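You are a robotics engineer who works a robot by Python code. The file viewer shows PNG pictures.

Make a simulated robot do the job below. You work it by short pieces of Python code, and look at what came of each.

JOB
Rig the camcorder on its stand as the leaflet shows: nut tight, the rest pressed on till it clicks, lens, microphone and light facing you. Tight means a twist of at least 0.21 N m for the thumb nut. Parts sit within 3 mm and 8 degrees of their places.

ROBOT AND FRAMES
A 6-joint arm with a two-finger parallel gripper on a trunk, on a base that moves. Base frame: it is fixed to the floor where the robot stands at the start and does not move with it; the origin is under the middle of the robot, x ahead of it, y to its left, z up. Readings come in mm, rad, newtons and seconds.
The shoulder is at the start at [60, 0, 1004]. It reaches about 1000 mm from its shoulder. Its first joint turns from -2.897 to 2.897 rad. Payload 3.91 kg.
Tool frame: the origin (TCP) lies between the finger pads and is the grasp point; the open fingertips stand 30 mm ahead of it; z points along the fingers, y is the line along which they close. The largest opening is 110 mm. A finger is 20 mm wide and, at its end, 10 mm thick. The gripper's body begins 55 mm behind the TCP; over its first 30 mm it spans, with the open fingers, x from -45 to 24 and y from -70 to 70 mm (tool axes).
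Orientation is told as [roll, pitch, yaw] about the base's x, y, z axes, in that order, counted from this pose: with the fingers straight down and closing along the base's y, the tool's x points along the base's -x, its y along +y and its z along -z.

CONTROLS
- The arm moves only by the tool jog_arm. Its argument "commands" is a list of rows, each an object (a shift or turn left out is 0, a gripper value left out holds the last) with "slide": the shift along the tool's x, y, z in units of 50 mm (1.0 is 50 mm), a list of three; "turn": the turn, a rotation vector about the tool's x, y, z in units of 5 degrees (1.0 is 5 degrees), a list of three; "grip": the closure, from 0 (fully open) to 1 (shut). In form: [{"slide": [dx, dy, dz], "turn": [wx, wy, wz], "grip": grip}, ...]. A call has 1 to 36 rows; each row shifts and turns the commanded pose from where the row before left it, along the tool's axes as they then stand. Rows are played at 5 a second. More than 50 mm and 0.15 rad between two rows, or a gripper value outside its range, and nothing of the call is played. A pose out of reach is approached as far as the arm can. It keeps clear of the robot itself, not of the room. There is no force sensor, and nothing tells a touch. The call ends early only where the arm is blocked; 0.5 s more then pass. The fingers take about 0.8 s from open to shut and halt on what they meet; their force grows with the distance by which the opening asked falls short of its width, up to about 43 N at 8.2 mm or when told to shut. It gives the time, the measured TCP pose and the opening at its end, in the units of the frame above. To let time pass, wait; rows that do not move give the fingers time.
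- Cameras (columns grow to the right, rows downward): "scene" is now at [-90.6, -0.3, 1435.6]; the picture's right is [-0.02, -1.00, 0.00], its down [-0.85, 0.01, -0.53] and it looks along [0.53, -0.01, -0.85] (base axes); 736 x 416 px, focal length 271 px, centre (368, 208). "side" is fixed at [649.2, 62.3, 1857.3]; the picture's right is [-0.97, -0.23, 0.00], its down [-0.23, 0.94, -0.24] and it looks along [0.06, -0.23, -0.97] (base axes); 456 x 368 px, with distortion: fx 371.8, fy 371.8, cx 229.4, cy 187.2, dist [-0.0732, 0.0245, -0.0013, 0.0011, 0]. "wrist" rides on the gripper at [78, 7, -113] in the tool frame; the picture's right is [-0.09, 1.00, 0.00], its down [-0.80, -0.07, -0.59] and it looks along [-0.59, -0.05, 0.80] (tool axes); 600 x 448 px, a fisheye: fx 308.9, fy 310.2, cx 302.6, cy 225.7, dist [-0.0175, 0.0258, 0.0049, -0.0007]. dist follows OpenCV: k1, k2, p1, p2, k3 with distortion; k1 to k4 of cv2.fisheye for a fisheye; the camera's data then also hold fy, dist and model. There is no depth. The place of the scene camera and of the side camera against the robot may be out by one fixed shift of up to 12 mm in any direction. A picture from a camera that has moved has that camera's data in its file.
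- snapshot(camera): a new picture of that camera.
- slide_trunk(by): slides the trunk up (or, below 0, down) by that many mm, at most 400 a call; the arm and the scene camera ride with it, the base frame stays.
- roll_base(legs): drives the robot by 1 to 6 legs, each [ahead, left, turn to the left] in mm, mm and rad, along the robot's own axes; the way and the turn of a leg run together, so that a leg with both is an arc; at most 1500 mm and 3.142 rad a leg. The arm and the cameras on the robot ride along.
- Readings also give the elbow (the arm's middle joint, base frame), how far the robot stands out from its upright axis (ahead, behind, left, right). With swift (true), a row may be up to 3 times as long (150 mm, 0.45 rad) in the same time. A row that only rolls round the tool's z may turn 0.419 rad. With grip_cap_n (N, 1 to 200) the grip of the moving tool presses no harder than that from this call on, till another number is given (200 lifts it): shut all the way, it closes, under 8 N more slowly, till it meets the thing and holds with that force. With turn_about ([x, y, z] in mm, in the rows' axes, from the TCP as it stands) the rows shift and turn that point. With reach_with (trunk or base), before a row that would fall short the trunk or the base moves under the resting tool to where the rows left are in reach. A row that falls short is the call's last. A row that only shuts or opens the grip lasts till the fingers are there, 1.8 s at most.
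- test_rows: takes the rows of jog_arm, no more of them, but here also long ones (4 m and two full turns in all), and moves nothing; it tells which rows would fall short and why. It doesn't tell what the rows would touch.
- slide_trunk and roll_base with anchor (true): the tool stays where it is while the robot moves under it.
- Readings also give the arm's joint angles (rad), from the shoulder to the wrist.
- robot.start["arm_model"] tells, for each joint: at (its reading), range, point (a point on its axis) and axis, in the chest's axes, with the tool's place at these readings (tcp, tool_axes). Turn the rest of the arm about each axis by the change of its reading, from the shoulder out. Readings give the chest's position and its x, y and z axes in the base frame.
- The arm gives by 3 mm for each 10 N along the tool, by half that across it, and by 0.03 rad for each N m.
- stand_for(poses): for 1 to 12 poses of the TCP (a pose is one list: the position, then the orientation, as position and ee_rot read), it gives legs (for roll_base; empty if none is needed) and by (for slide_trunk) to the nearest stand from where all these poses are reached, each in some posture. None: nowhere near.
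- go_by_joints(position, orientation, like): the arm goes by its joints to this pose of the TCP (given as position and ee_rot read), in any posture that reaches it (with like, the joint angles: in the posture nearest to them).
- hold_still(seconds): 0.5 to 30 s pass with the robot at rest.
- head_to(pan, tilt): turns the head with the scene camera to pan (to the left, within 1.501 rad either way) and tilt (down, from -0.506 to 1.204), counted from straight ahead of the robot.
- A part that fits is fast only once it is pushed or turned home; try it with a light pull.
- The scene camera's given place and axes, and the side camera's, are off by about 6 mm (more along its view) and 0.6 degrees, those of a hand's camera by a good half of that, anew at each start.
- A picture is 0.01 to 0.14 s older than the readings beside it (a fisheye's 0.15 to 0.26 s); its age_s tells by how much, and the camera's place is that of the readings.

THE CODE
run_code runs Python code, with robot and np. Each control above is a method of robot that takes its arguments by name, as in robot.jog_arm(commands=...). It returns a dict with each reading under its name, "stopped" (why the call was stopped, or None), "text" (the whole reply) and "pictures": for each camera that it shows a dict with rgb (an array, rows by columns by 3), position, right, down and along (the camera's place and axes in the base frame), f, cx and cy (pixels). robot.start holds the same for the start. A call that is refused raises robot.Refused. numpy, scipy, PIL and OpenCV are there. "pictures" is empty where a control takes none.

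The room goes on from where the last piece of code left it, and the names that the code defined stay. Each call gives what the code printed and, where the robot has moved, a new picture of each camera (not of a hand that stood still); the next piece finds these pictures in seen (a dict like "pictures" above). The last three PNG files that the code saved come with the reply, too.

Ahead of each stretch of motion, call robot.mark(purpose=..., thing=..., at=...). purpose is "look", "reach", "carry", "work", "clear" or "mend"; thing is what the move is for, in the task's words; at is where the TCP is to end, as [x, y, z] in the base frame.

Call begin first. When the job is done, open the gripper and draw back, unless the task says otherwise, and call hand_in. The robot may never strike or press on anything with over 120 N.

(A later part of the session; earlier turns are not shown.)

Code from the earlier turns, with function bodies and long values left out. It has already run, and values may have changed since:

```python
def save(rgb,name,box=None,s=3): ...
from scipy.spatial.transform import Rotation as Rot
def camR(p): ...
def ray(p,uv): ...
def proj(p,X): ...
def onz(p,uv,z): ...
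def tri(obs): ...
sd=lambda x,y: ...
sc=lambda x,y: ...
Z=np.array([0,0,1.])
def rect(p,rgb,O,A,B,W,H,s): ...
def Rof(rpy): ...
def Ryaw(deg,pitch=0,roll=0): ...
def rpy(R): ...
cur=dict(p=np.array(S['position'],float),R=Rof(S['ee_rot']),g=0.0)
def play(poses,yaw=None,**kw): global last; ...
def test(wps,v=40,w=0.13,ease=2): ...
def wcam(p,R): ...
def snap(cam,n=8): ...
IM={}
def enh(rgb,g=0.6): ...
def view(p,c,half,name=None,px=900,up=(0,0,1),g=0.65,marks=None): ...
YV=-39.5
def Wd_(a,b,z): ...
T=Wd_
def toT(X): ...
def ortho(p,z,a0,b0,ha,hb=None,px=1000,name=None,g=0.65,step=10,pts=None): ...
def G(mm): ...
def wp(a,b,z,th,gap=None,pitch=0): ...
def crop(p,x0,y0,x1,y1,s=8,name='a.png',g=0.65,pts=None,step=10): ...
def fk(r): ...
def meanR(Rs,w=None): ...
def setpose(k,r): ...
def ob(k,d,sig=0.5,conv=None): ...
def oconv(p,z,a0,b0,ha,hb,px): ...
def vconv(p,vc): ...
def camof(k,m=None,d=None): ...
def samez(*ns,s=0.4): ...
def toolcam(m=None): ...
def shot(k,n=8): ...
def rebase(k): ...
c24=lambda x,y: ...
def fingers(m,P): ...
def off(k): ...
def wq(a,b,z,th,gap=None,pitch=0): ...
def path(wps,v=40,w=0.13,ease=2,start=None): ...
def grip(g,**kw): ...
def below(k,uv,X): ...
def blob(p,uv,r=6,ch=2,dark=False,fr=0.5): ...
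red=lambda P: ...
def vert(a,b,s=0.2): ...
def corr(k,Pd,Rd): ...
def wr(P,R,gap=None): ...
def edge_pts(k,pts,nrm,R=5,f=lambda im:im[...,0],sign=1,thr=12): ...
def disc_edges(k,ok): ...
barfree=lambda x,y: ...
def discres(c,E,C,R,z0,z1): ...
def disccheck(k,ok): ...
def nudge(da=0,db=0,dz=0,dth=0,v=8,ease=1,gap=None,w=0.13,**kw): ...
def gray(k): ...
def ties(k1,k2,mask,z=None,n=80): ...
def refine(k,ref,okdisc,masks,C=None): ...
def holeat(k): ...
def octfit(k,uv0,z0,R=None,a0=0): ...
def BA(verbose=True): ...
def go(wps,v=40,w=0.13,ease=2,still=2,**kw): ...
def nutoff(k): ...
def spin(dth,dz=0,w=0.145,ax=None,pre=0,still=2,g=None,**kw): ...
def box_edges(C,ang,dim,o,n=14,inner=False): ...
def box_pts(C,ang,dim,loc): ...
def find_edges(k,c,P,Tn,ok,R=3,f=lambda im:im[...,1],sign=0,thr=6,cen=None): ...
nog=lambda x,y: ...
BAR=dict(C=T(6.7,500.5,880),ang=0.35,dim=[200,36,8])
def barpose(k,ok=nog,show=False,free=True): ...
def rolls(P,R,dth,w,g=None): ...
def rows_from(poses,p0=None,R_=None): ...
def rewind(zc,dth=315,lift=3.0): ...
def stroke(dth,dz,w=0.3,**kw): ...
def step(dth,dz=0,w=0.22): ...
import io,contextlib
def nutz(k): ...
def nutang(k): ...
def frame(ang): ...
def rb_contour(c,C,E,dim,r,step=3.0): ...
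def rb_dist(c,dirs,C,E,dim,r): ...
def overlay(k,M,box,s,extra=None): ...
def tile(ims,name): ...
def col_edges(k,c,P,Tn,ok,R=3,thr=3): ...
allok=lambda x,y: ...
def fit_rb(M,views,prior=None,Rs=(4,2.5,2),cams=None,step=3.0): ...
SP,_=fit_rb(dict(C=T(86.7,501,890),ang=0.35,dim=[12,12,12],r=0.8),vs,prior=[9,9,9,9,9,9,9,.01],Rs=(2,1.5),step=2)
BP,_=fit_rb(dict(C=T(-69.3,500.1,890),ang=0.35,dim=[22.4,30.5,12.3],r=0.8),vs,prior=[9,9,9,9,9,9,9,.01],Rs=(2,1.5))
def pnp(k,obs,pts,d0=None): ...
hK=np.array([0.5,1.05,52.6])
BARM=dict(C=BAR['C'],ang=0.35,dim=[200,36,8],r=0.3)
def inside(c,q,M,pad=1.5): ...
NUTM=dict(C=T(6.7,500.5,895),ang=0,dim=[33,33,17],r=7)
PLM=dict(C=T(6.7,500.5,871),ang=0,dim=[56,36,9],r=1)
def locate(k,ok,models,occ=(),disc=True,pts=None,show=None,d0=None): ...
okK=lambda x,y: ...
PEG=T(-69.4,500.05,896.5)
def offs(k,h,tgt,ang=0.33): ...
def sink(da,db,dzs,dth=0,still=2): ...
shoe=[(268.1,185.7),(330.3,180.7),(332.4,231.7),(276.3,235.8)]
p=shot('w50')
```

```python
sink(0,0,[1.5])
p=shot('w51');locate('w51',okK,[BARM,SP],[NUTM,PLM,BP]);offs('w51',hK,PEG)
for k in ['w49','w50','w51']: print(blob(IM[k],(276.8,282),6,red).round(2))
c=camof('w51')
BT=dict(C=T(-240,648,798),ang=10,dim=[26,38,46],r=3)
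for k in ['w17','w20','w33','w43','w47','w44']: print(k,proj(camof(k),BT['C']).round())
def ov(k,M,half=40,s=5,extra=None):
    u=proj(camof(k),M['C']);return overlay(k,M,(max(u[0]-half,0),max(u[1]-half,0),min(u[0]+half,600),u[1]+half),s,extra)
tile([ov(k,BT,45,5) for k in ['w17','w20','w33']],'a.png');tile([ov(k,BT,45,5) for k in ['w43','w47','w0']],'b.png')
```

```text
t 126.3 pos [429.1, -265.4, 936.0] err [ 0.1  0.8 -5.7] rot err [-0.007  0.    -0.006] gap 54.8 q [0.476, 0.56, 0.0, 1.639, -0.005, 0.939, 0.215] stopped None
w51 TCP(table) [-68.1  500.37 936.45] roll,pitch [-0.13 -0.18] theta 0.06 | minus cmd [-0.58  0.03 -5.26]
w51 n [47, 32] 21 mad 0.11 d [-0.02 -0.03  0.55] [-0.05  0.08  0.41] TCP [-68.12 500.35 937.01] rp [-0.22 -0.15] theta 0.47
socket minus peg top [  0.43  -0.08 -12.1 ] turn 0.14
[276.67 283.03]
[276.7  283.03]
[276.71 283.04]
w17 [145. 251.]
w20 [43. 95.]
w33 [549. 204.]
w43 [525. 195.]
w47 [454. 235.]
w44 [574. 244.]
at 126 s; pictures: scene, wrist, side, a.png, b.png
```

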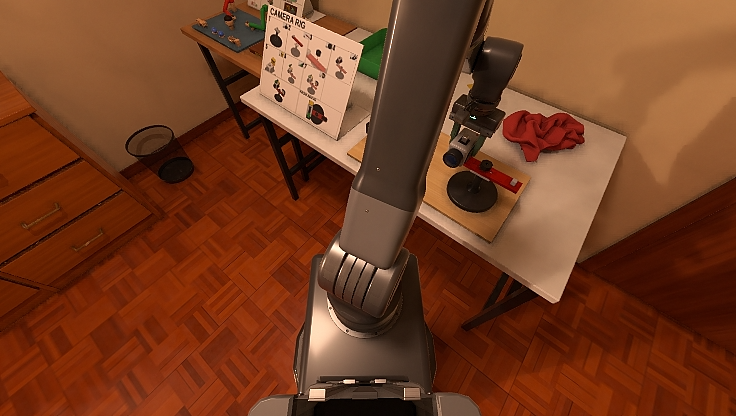

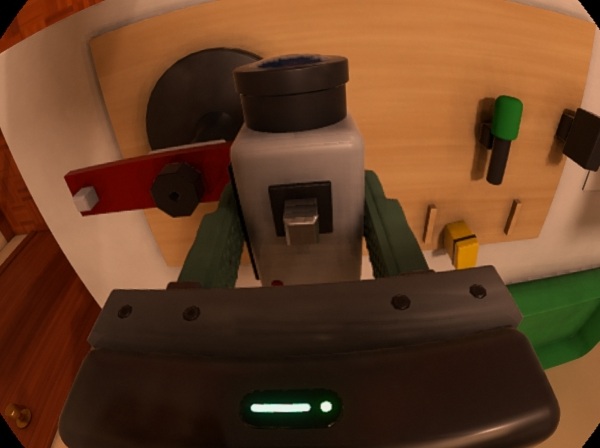

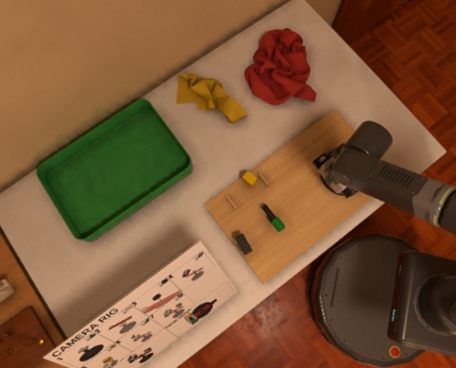

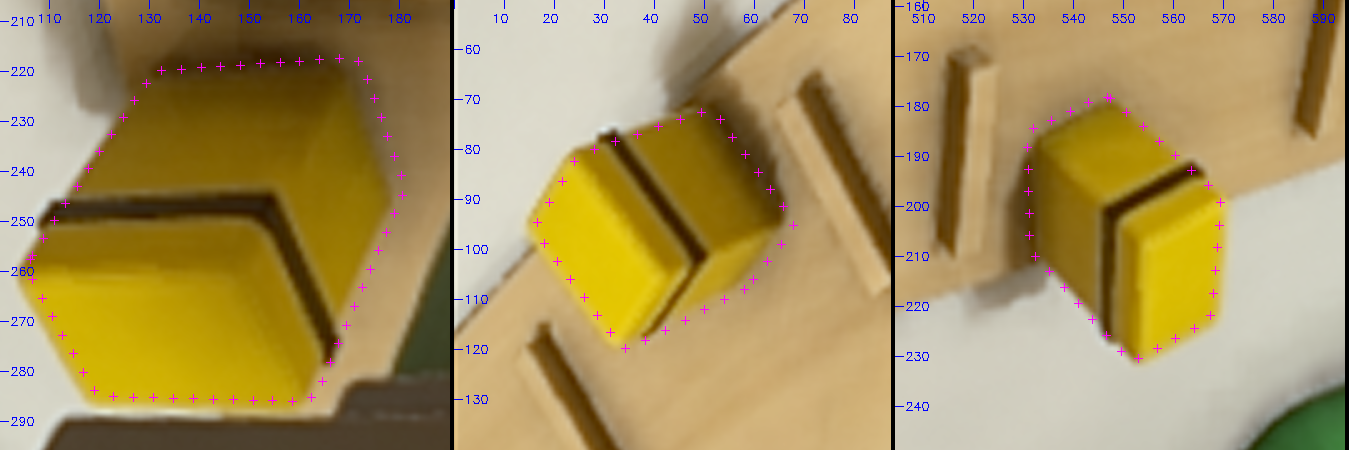

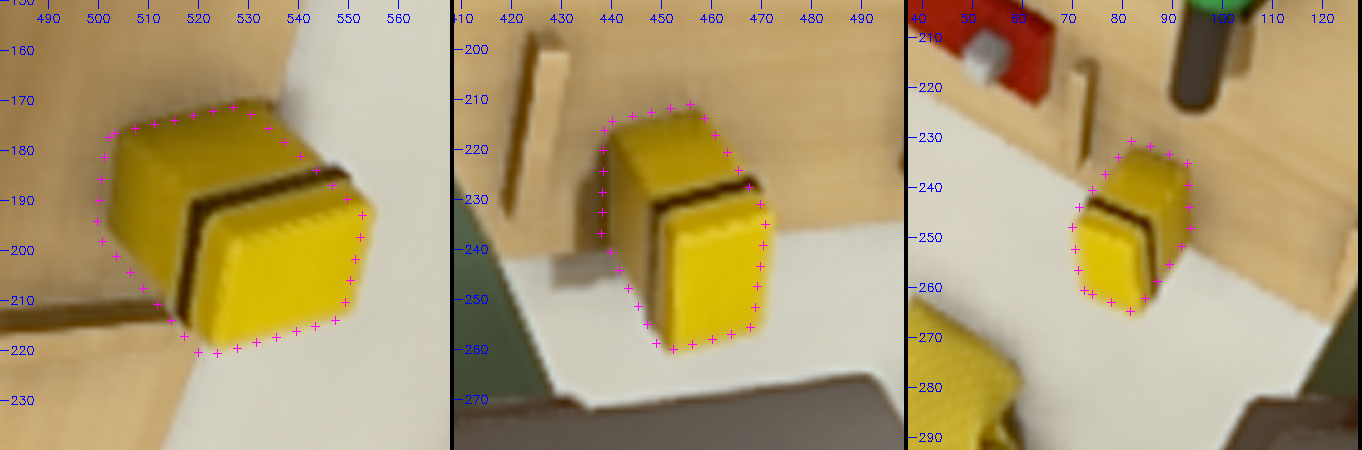

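```python
# put the rig's angle at its true value in the table frame
BA0=-0.08;BAR['ang']=BA0;BARM['ang']=BA0;F_=frame(BA0);S0=T(6.7,500.5,0)
BP.update(C=S0-76.1*F_[0]+890.1*Z,ang=BA0);SP.update(C=S0+80*F_[0]+891*Z,ang=BA0)
with contextlib.redirect_stdout(io.StringIO()):
    for k in ['w21','w22','w23','w25','w27','w29','w30','w33','w35','w36','w39','w24','w38']: locate(k,nog,[BARM,BP,SP],[NUTM,PLM])
    for k in ['w46']: locate(k,okK,[BARM,BP,SP],[NUTM,PLM])
    for k in ['w47','w48','w51']: locate(k,okK,[BARM,SP],[NUTM,PLM,BP])
def noband(k,M):
    c=camof(k);Bd=dict(C=np.r_[M['C'][:2],808],ang=M['ang'],dim=[M['dim'][0]+2,M['dim'][1]+2,6],r=.5)
    return lambda x,y:y<283 and not inside(c,[[x,y]],Bd,0.5)[0]
BT=dict(C=T(-240.5,650,798),ang=10,dim=[26,38,47],r=3)
BT,_=fit_rb(BT,{k:noband(k,BT) for k in ['w17','w20','w21','w33','w39','w43','w47','w51','w0']},Rs=(3,2,1.5))
tile([ov(k,BT,45,5) for k in ['w17','w20','w33']],'a.png')
KP=dict(C=T(-249,427,793.5),ang=0.4,dim=[10,19,12.5],r=0.8)
tile([ov(k,KP,22,8) for k in ['w2','w20','w35','w38']],'b.png')
KP,_=fit_rb(KP,{k:allok for k in ['w2','w20','w21','w23','w25','w35','w30','w24','w38']},prior=[9,9,9,1,9,9,9,.01],Rs=(2.5,2,1.5),step=2)
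tile([ov(k,KP,22,8) for k in ['w2','w20','w35','w38']],'c.png')
```

```text
centre [-241.22  650.76  797.65] ang 11.24 dim [26.85 38.39 46.7 ] r 4.76 top 820.99 bottom 774.3 | sd [0.06 0.06 0.07 0.28 0.26 0.28 0.31 0.43] n {'w17': 50, 'w20': 35, 'w21': 31, 'w33': 37, 'w39': 37, 'w43': 44, 'w47': 36, 'w51': 37, 'w0': 26} mad px 0.18
centre [-248.33  427.71  794.13] ang 0.6 dim [ 9.32 18.17 10.9 ] r 0.8 top 799.58 bottom 788.68 | sd [0.1  0.08 0.12 0.55 0.17 0.13 0.2  0.01] n {'w2': 28, 'w20': 20, 'w21': 22, 'w23': 23, 'w25': 21, 'w35': 23, 'w30': 22, 'w24': 25, 'w38': 25} mad px 0.27
at 126 s; pictures: a.png, b.png, c.png
```

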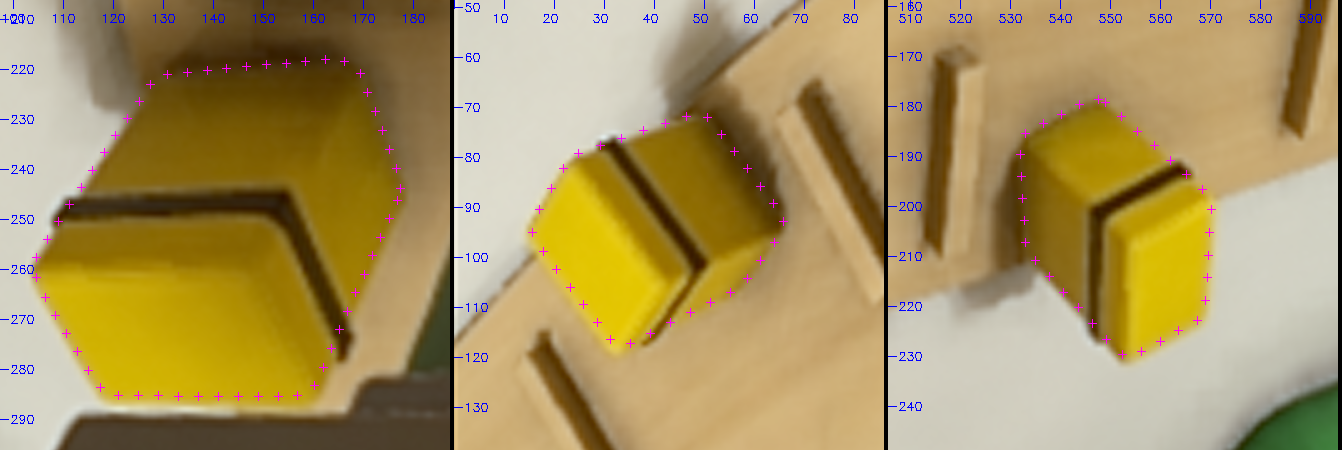

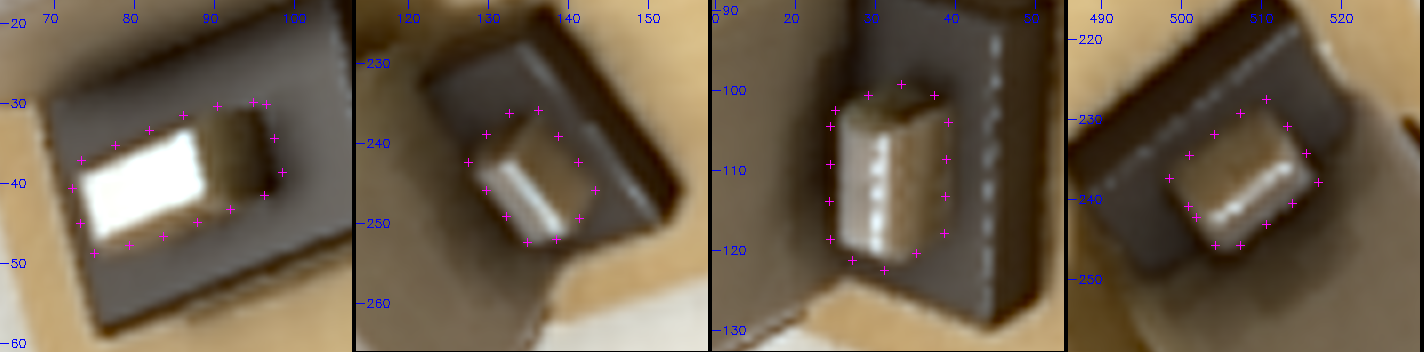

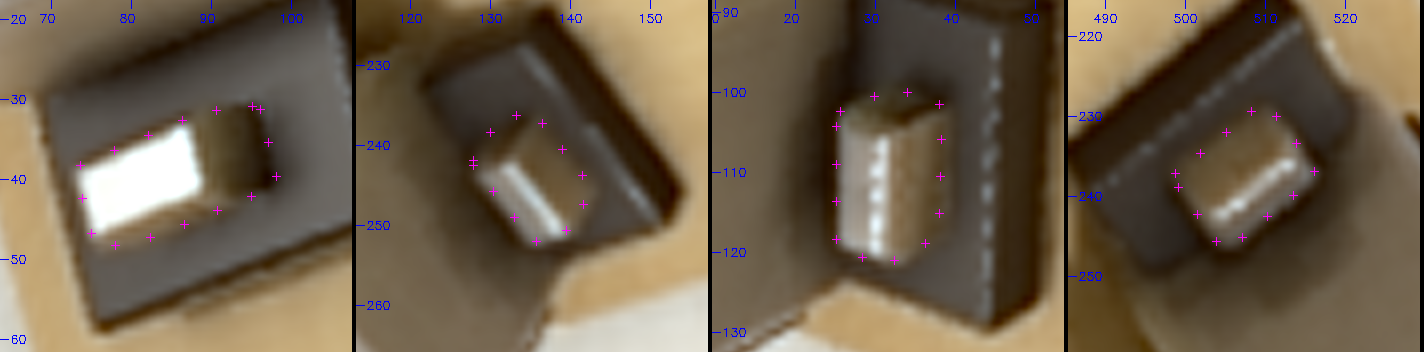

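```python
OFF=np.array([-1.0,0.5,-2.0])
robot.mark(purpose='clear',thing='camcorder',at=T(-70,503,1000).tolist())
P=cur['p']-3.3*Z;R=cur['R']
play([(P,R,None),(P,R,G(72))])
robot.mark(purpose='reach',thing='battery',at=T(-241.2,650.8,820).tolist())
go([wq(-69,502,985,0),wq(-110,545,1008,-15),wq(-225,638,925,-68,60),wq(-241.2,650.8,866,-78.8)],v=40)
p=shot('w52'); save(enh(p['rgb']),'a.png',None,2.4)
tile([ov('w52',BT,55,8)],'b.png')
```

```text
t 127.5 pos [430.9, -265.8, 936.8] err [ 1.9  0.4 -1.6] rot err [ 0.002  0.002 -0.006] gap 71.9 q [0.48, 0.565, 0.0, 1.63, 0.005, 0.948, 0.206] stopped None
t 131.2 pos [653.3, -228.6, 866.5] err [-1.3 -0.3 -1.5] rot err [ 0.002  0.004 -0.003] gap 59.4 q [0.265, 0.997, 0.0, 1.042, 0.0, 1.105, 1.801] stopped None
w52 TCP(table) [-239.01  650.2   866.  ] roll,pitch [-0.25  0.  ] theta -78.91 | minus cmd [ 1.19 -0.1  -2.  ]
at 131 s; pictures: scene, wrist, side, a.png, b.png
```

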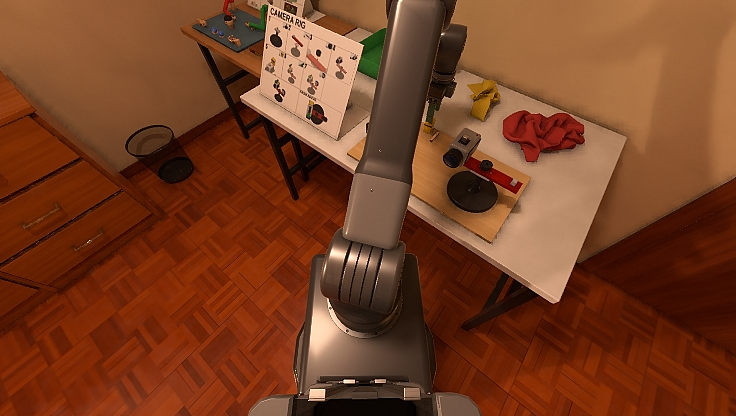

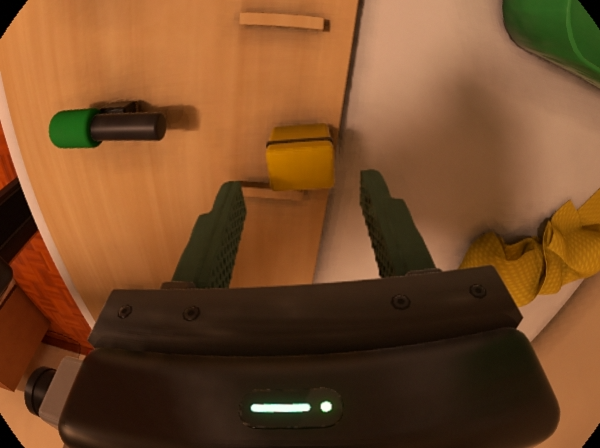

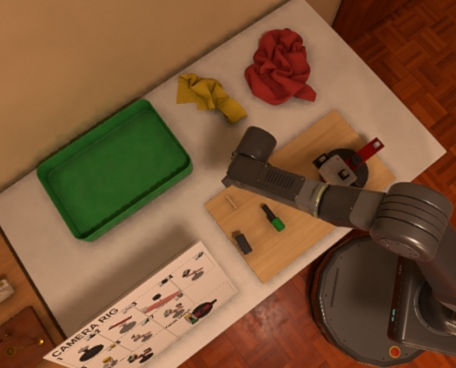

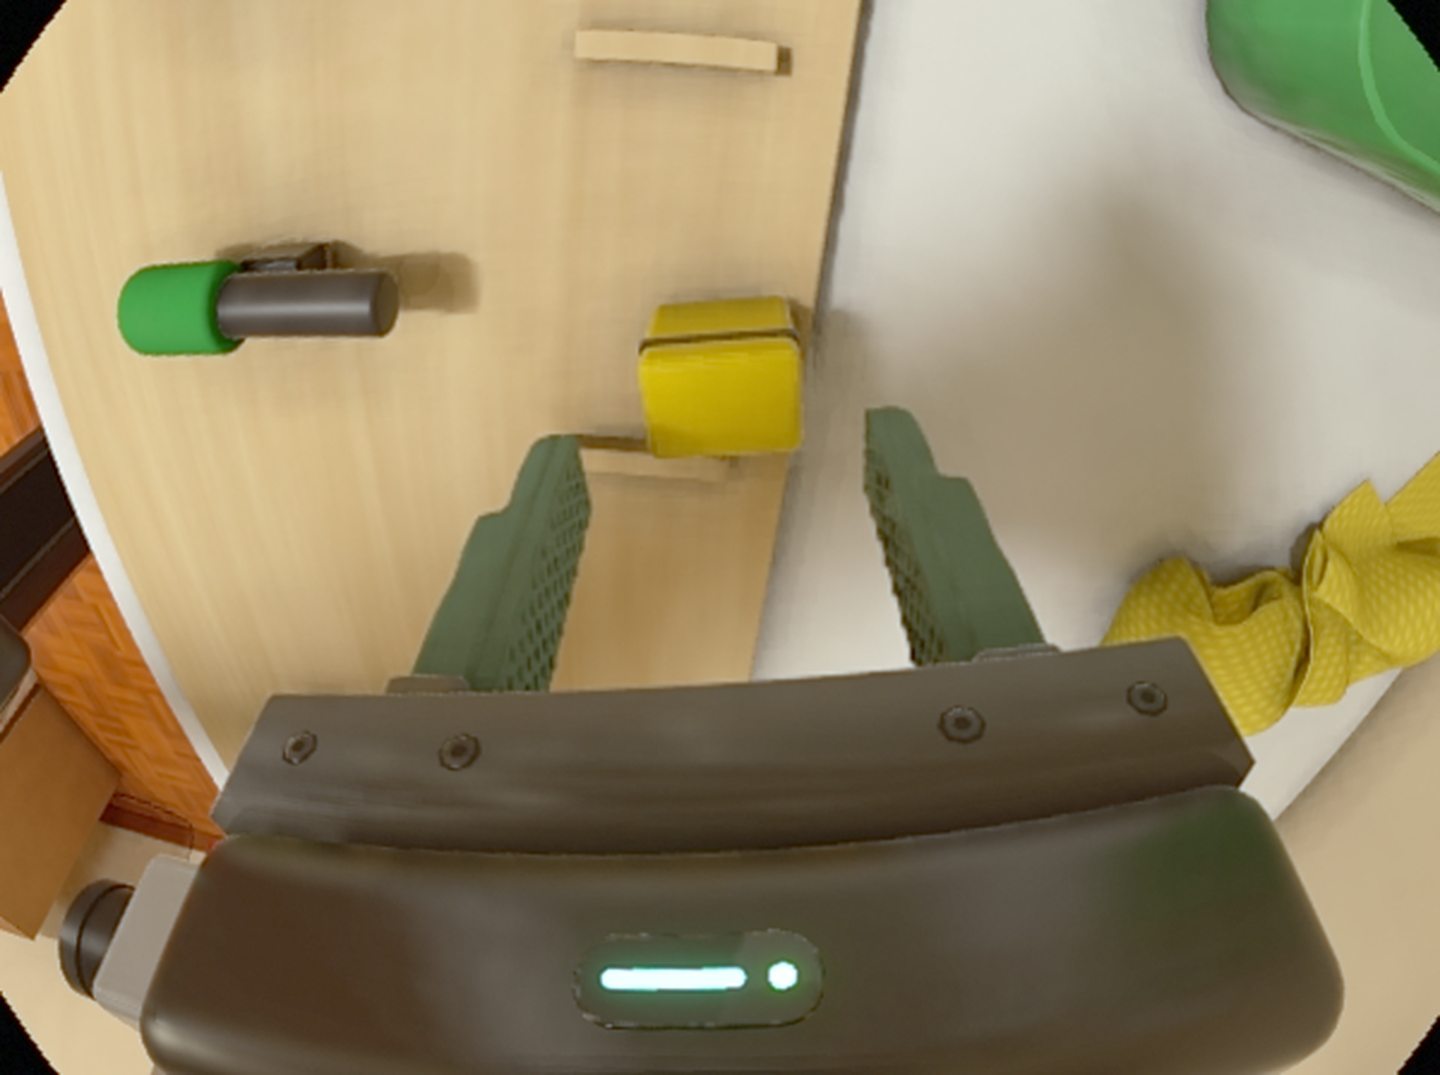

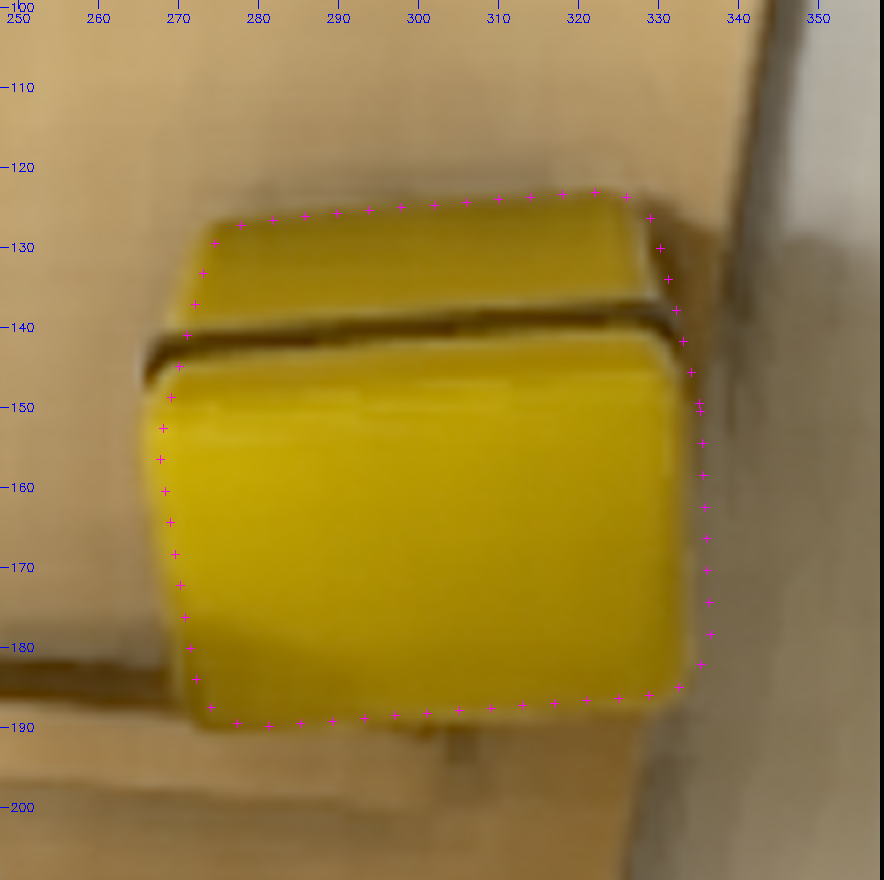

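```python
B2,_=fit_rb(BT,{'w52':noband('w52',BT)},prior=[5,5,.3,3,.3,.3,.3,.5],Rs=(3.5,2,1.5))
Pd=B2['C'].copy();Pd[2]=820
ps,y=path([wr(*corr('w52',Pd,Ryaw(YV+B2['ang']-90)))],v=18,ease=2)
play(ps+[(ps[-1][0],ps[-1][1],1.0),(ps[-1][0],ps[-1][1],None)],y)
p=shot('w53')
tile([ov('w53',B2,65,7)],'b.png')
```

```text
centre [-241.05  649.97  797.62] ang 11.48 dim [26.92 38.15 46.75] r 4.44 top 820.99 bottom 774.24 | sd [0.14 0.08 0.29 0.29 0.21 0.17 0.28 0.25] n {'w52': 56} mad px 0.14
t 133.6 pos [655.9, -226.7, 818.2] err [ 0.2 -0.1 -3.8] rot err [ 0.002  0.007 -0.01 ] gap 37.0 q [0.26, 1.066, 0.0, 1.054, -0.002, 1.021, 1.806] stopped None
w53 TCP(table) [-242.38  650.45  818.49] roll,pitch [-0.09 -0.08] theta -78.88 | minus cmd [-0.15  0.38 -3.51]
at 134 s; pictures: scene, wrist, side, b.png
```

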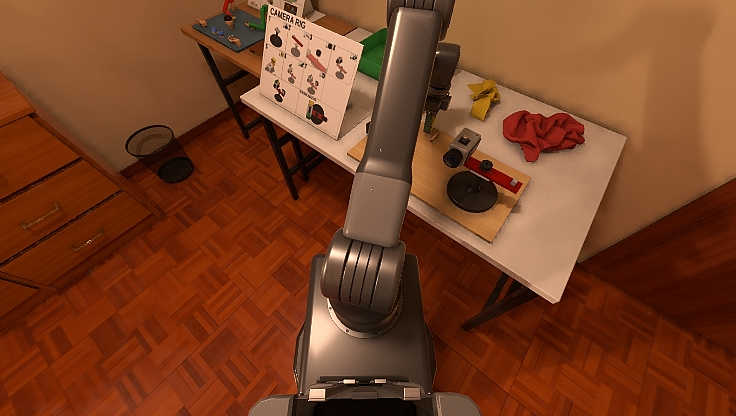

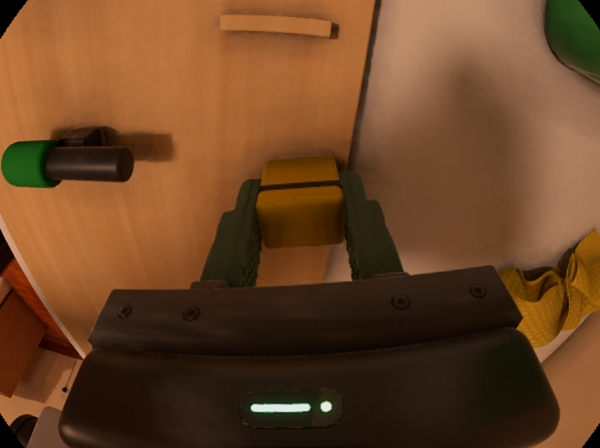

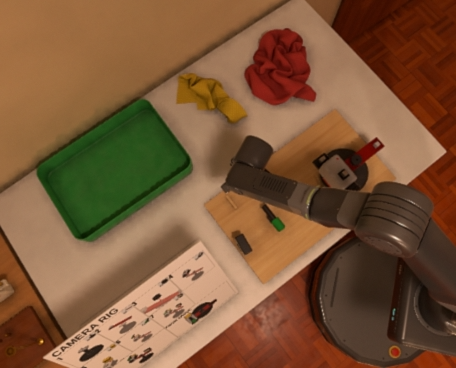

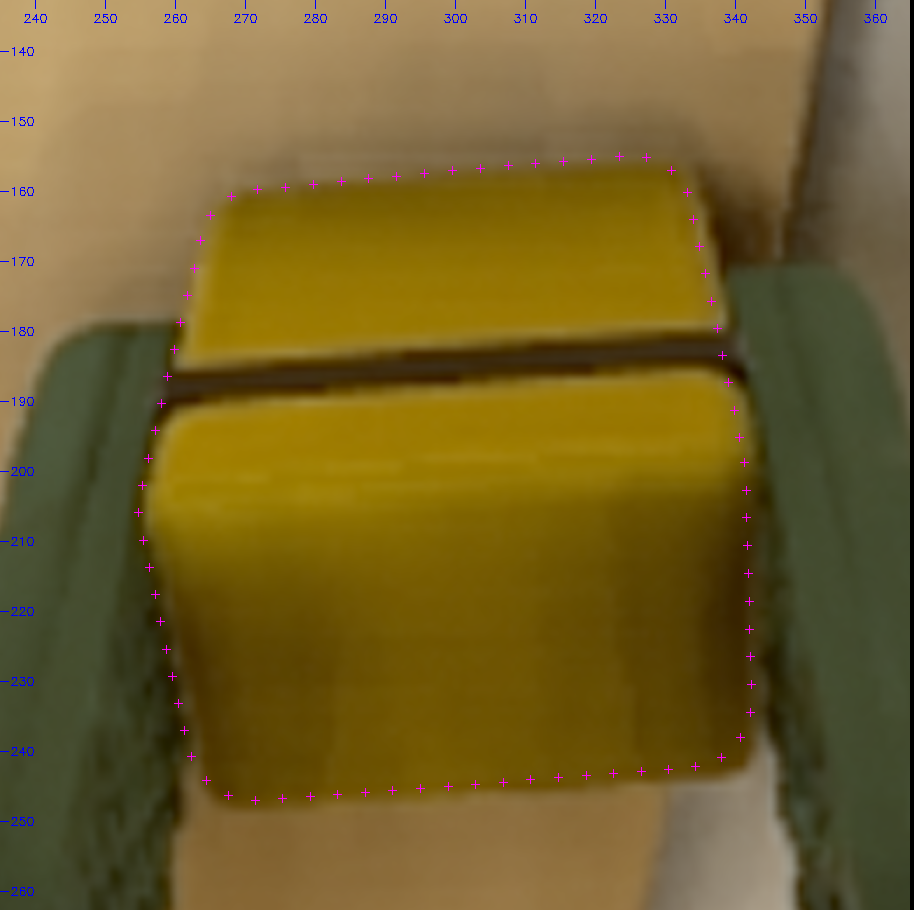

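```python
B3,_=fit_rb(B2,{'w53':noband('w53',B2)},prior=[5,5,.3,3,.3,.3,.3,.5],Rs=(2.5,2,1.5))
c=camof('w53');hB=c['TR'].T@(np.r_[B3['C'][:2],775]-c['TP']);print('socket in hand',hB,'turn',B3['ang']-90-(np.degrees(rpy(c['TR']))[2]-YV))
F_=frame(BA0);KC=BP['C']*[1,1,0]+916*Z
KM=dict(C=KC,ang=BA0+90,dim=[84.6,52.2,64.5],r=8.3)
KPm=dict(C=BP['C']*[1,1,0]+57.2*F_[1]+903*Z,ang=BA0+90,dim=[9.6,18.4,11.5],r=.8)
for a,b,z,th in [(-120,590,990,-15),(-115,600,985,-25),(-110,585,985,0),(-100,610,985,-45),(-120,620,990,-40)]:
    c=wcam(T(a,b,z),Ryaw(YV+th));q=proj(c,KPm['C']);print((a,b,z,th),q.round(),'hidden by body',inside(c,[q],KM,0),rb_dist(c,ray(c,[q]).reshape(-1,3),KM['C'],frame(KM['ang']),KM['dim'],KM['r']))
```

```text
centre [-240.64  650.99  797.6 ] ang 10.27 dim [26.87 38.07 46.8 ] r 4.06 top 821.0 bottom 774.2 | sd [0.18 0.06 0.28 0.21 0.21 0.15 0.26 0.21] n {'w53': 70} mad px 0.14
socket in hand [-1.746  0.262 43.492] turn -0.8545202642175838
(-120, 590, 990, -15) [218. 132.] hidden by body [False] [6.63]
(-115, 600, 985, -25) [213. 133.] hidden by body [False] [9.644]
(-110, 585, 985, 0) [237. 118.] hidden by body [False] [4.469]
(-100, 610, 985, -45) [215. 138.] hidden by body [False] [14.858]
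(-120, 620, 990, -40) [190. 140.] hidden by body [False] [14.586]
at 134 s; pictures: none, as the robot has not moved
```

```python
robot.mark(purpose='carry',thing='battery',at=T(-69.2,556,940.5).tolist())
go([wq(-240,650,870,-77),wq(-180,630,965,-58),wq(-112,603,988,-35)],v=36)
p=shot('w54'); save(enh(p['rgb']),'a.png',None,2.4)
c=camof('w54');P1,_=rb_contour(c,KPm['C'],frame(KPm['ang']),KPm['dim'],.8,3)
tile([overlay('w54',KM,(70,10,270,190),6.5,proj(c,P1))],'b.png')
```

```text
t 136.2 pos [537.3, -295.4, 989.0] err [ 1.8  2.2 -1. ] rot err [-0.     0.004 -0.004] gap 37.0 q [0.438, 0.695, 0.0, 1.23, -0.003, 1.222, 0.867] stopped None
w54 TCP(table) [-112.97  602.66  988.7 ] roll,pitch [-0.29  0.11] theta -35.21 | minus cmd [-1.97  0.16 -1.3 ]
at 136 s; pictures: scene, wrist, side, a.png, b.png
```

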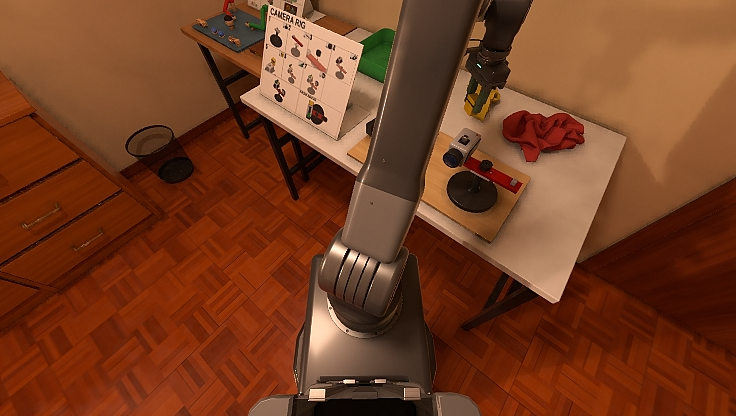

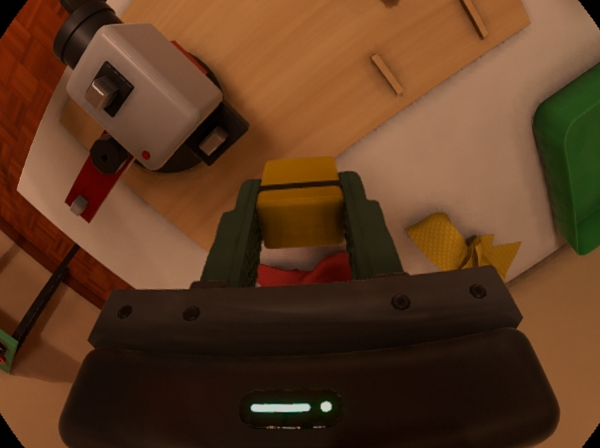

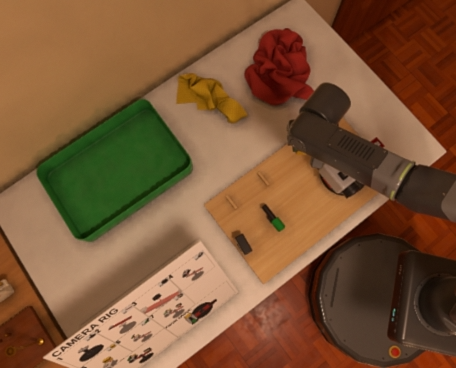

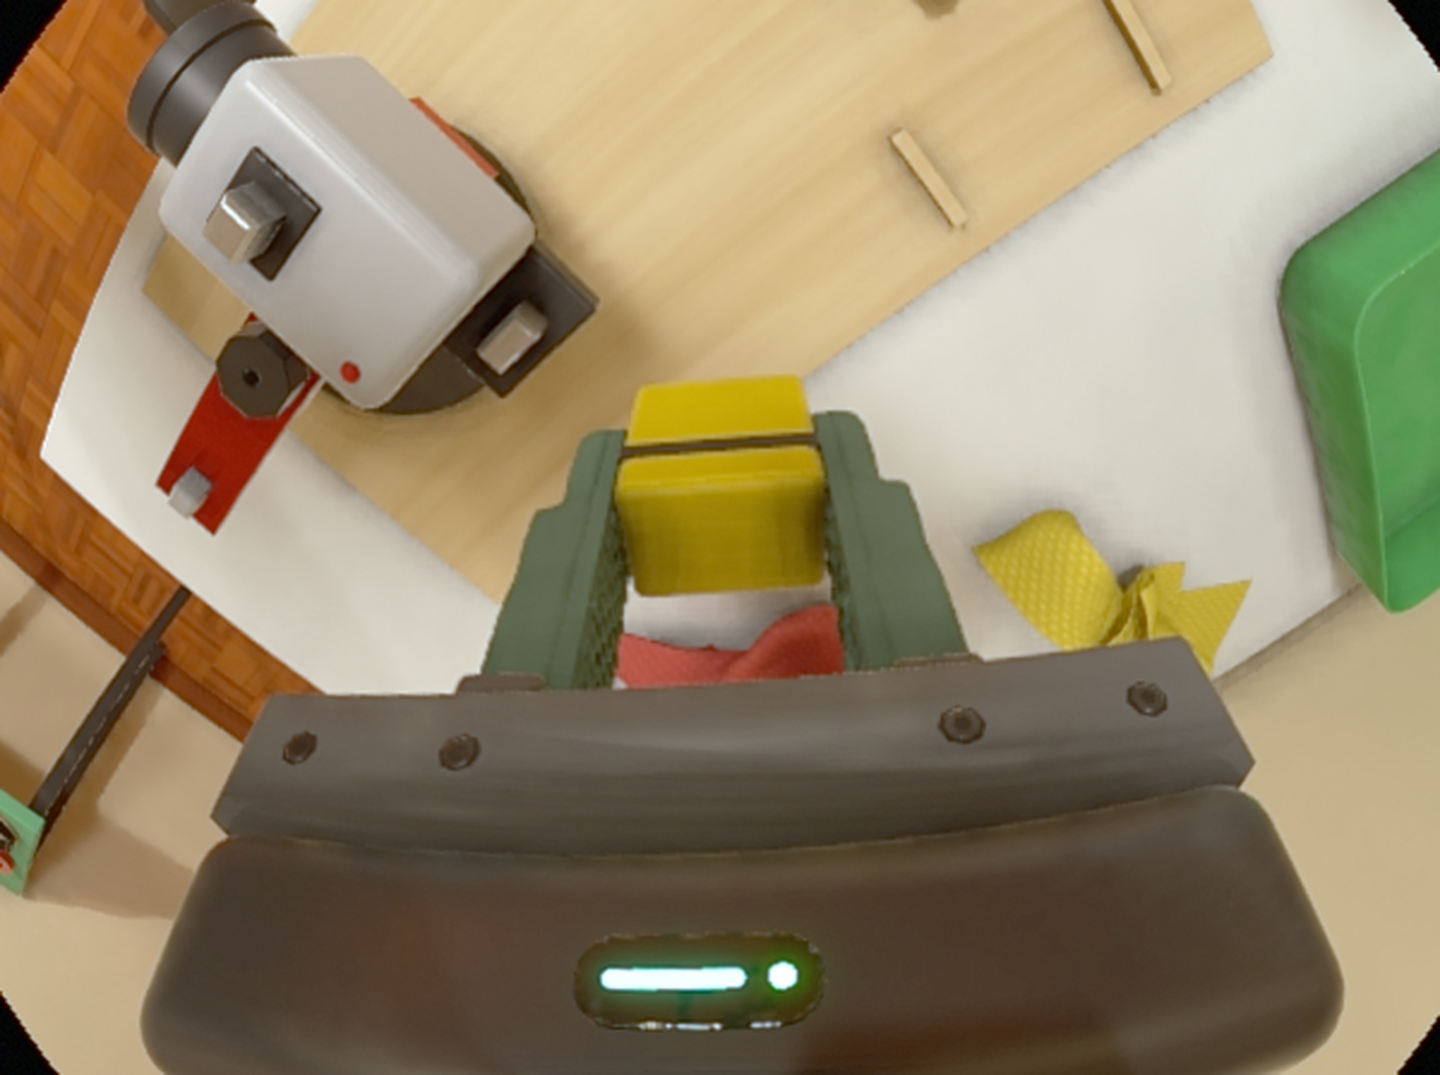

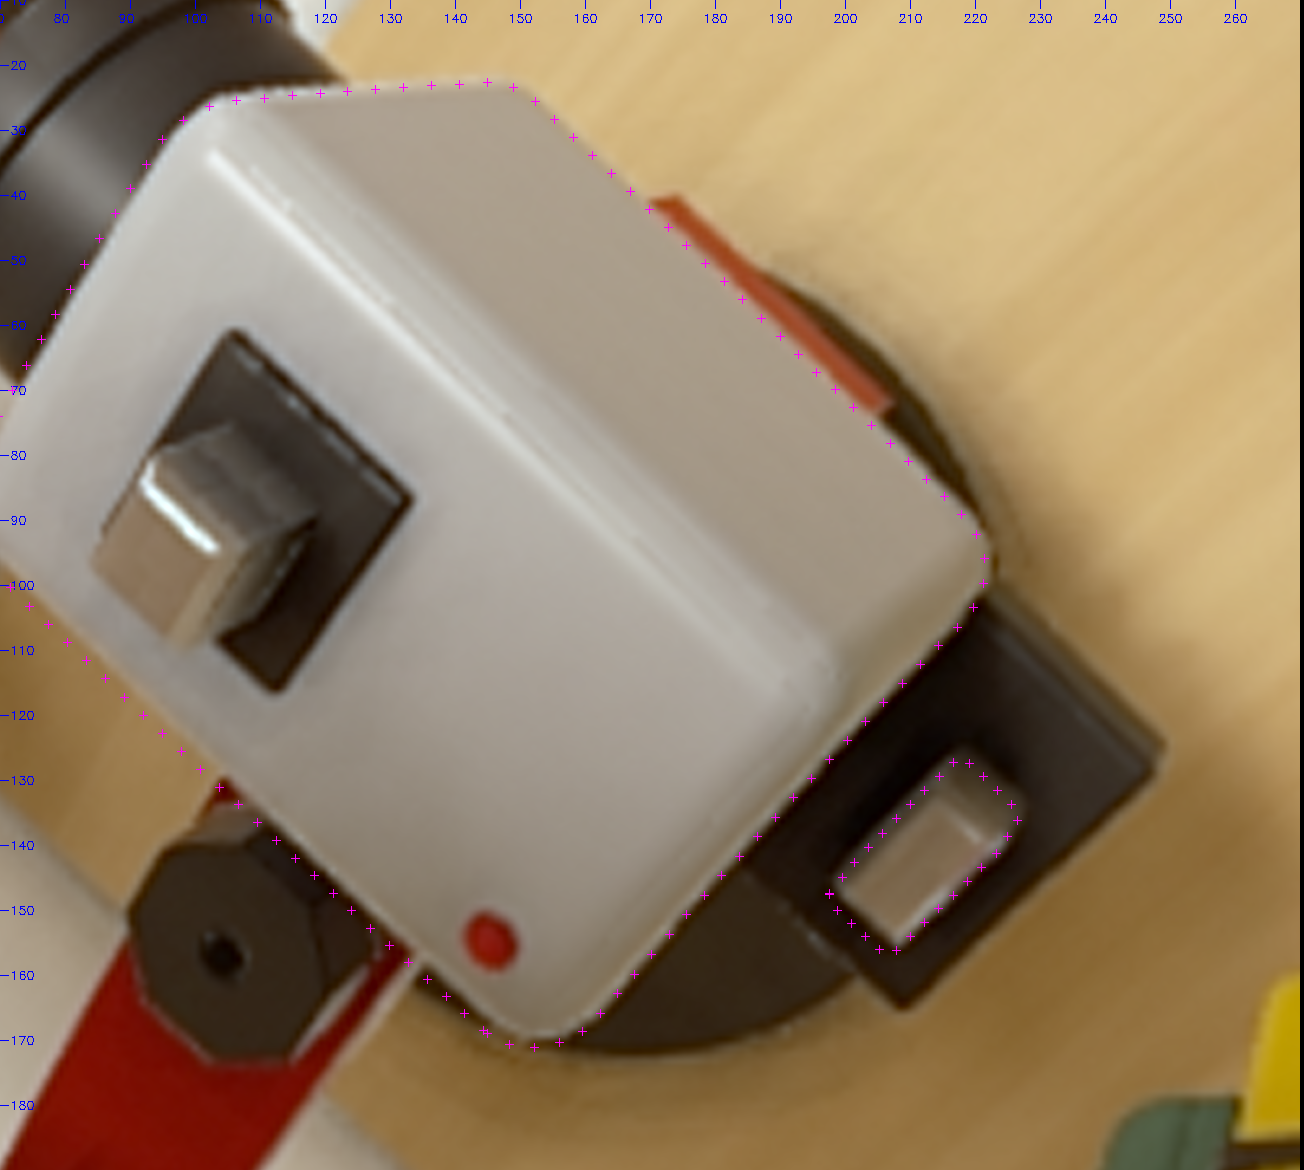

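```python
okB=lambda x,y:not(y>150 and 200<x<405) and y<262
locate('w54',okB,[KM,BARM,SP],[NUTM],disc=False,show=(40,10,270,230))
c=camof('w54')
KP2,_=fit_rb(KPm,{'w54':allok},prior=[5,5,.3,2,1,1,.3,.01],Rs=(2,1.5),step=2)
print('peg in camcorder frame',F_@(KP2['C']-KM['C']))
rd=onz(c,blob(IM['w54'],(145.5,154.7),7,red),947.3);print('red',F_@(rd-KM['C']))
for nme,uv,z in [('rearL',(247.5,128.3),897),('rearR',(209,165.3),897),('shoe',(133.7,86.7),948.2),('shoe',(112.4,116.7),949),('shoe',(106,60.6),948.2)]: print(nme,F_@(onz(c,uv,z)-KM['C']))
```

```text
w54 n [110, 46, 23] 0 mad 0.16 d [ 0.05 -0.2   1.47] [ 0.03 -0.14  0.25] TCP [-112.92  602.45  990.17] rp [-0.15  0.11] theta -34.96
centre [-69.98 557.6  903.  ] ang 90.05 dim [10.54 18.21 11.53] r 0.8 top 908.76 bottom 897.23 | sd [0.17 0.06 0.3  0.55 0.12 0.22 0.29 0.01] n {'w54': 43} mad px 0.08
peg in camcorder frame [ -0.663  56.997 -13.003]
red [15.9   30.015 31.3  ]
rearL [-22.711  68.45  -19.   ]
rearR [ 19.562  69.115 -19.   ]
shoe [-12.183  -0.347  32.2  ]
shoe [10.859 -0.262 33.   ]
shoe [-11.906 -23.435  32.2  ]
at 136 s; pictures: a.png
```

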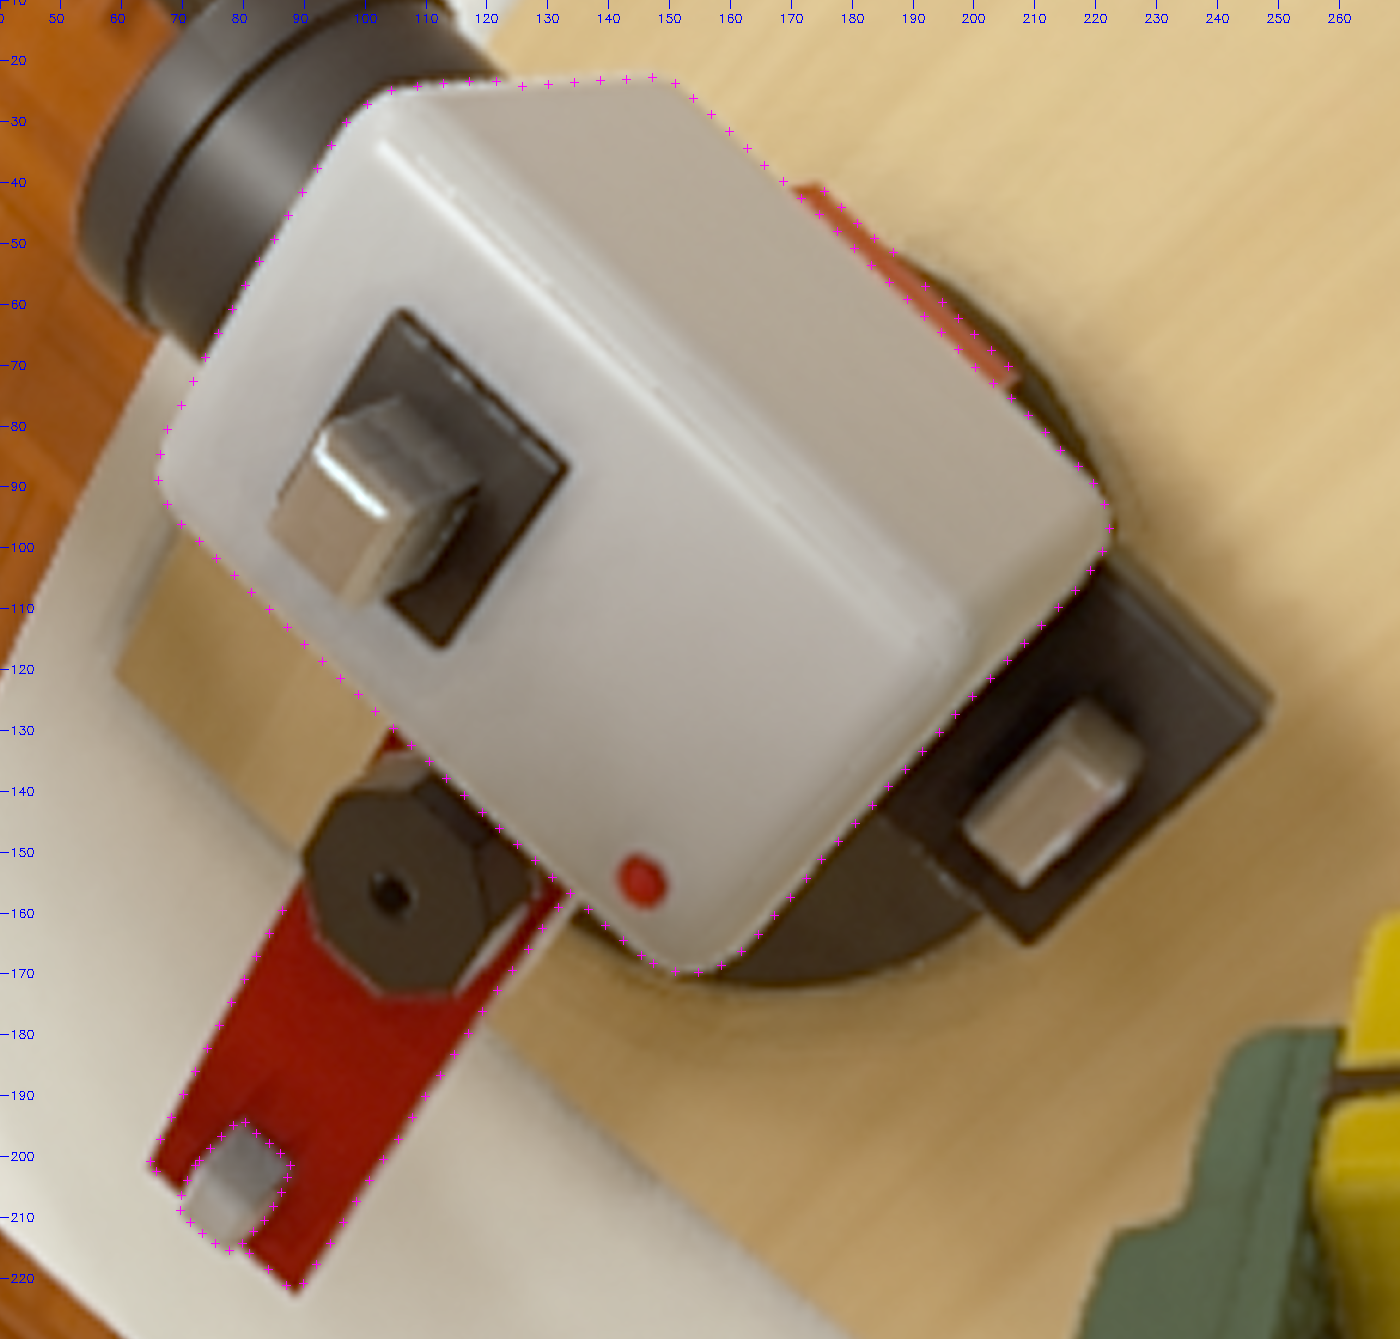

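```python
PEGB=KM['C']*[1,1,0]+57.05*F_[1]+907.6*Z;Rd=Ryaw(YV+BA0);Pd=PEGB+4.5*Z-Rd@hB;print(toT(Pd))
P,R=corr('w54',Pd,Rd)
w1=wr(P+T(-3,7,14),R);w2=wr(P+T(0,0.6,0),R)
go([w1,w2],v=18)
p=shot('w55')
RED=KM['C']+15.9*F_[0]+30*F_[1]+31.3*Z
def redpt(k): 
    u=blob(IM[k],proj(camof(k),RED),9,red);return [(RED,blob(IM[k],u,8,red))]
okB2=lambda x,y:not(y>150 and 225<x<380) and not(y>195 and 195<x<410) and y<262
locate('w55',okB2,[KM,BARM,SP],[NUTM],disc=False,pts=redpt('w55'),show=(40,0,420,270));offs('w55',hB,PEGB,BA0)
```

```text
[-69.061 555.909 955.592]
t 138.4 pos [476.5, -299.1, 954.1] err [ 4.3  3.1 -1.3] rot err [-0.001  0.006 -0.007] gap 37.0 q [0.497, 0.642, 0.0, 1.438, -0.003, 1.061, 0.202] stopped None
w55 TCP(table) [-71.05 557.75 953.47] roll,pitch [-0.1   0.09] theta -0.5 | minus cmd [-3.9   1.19 -1.95]
w55 n [77, 73, 31] 0 mad 0.14 d [ 0.88 -0.31  0.9 ] [ 0.27 -0.06  0.11] TCP [-70.16 557.43 954.37] rp [0.14 0.22] theta -0.39
socket minus peg top [-1.2   1.36  3.27] turn -0.31
at 138 s; pictures: scene, wrist, side, a.png
```

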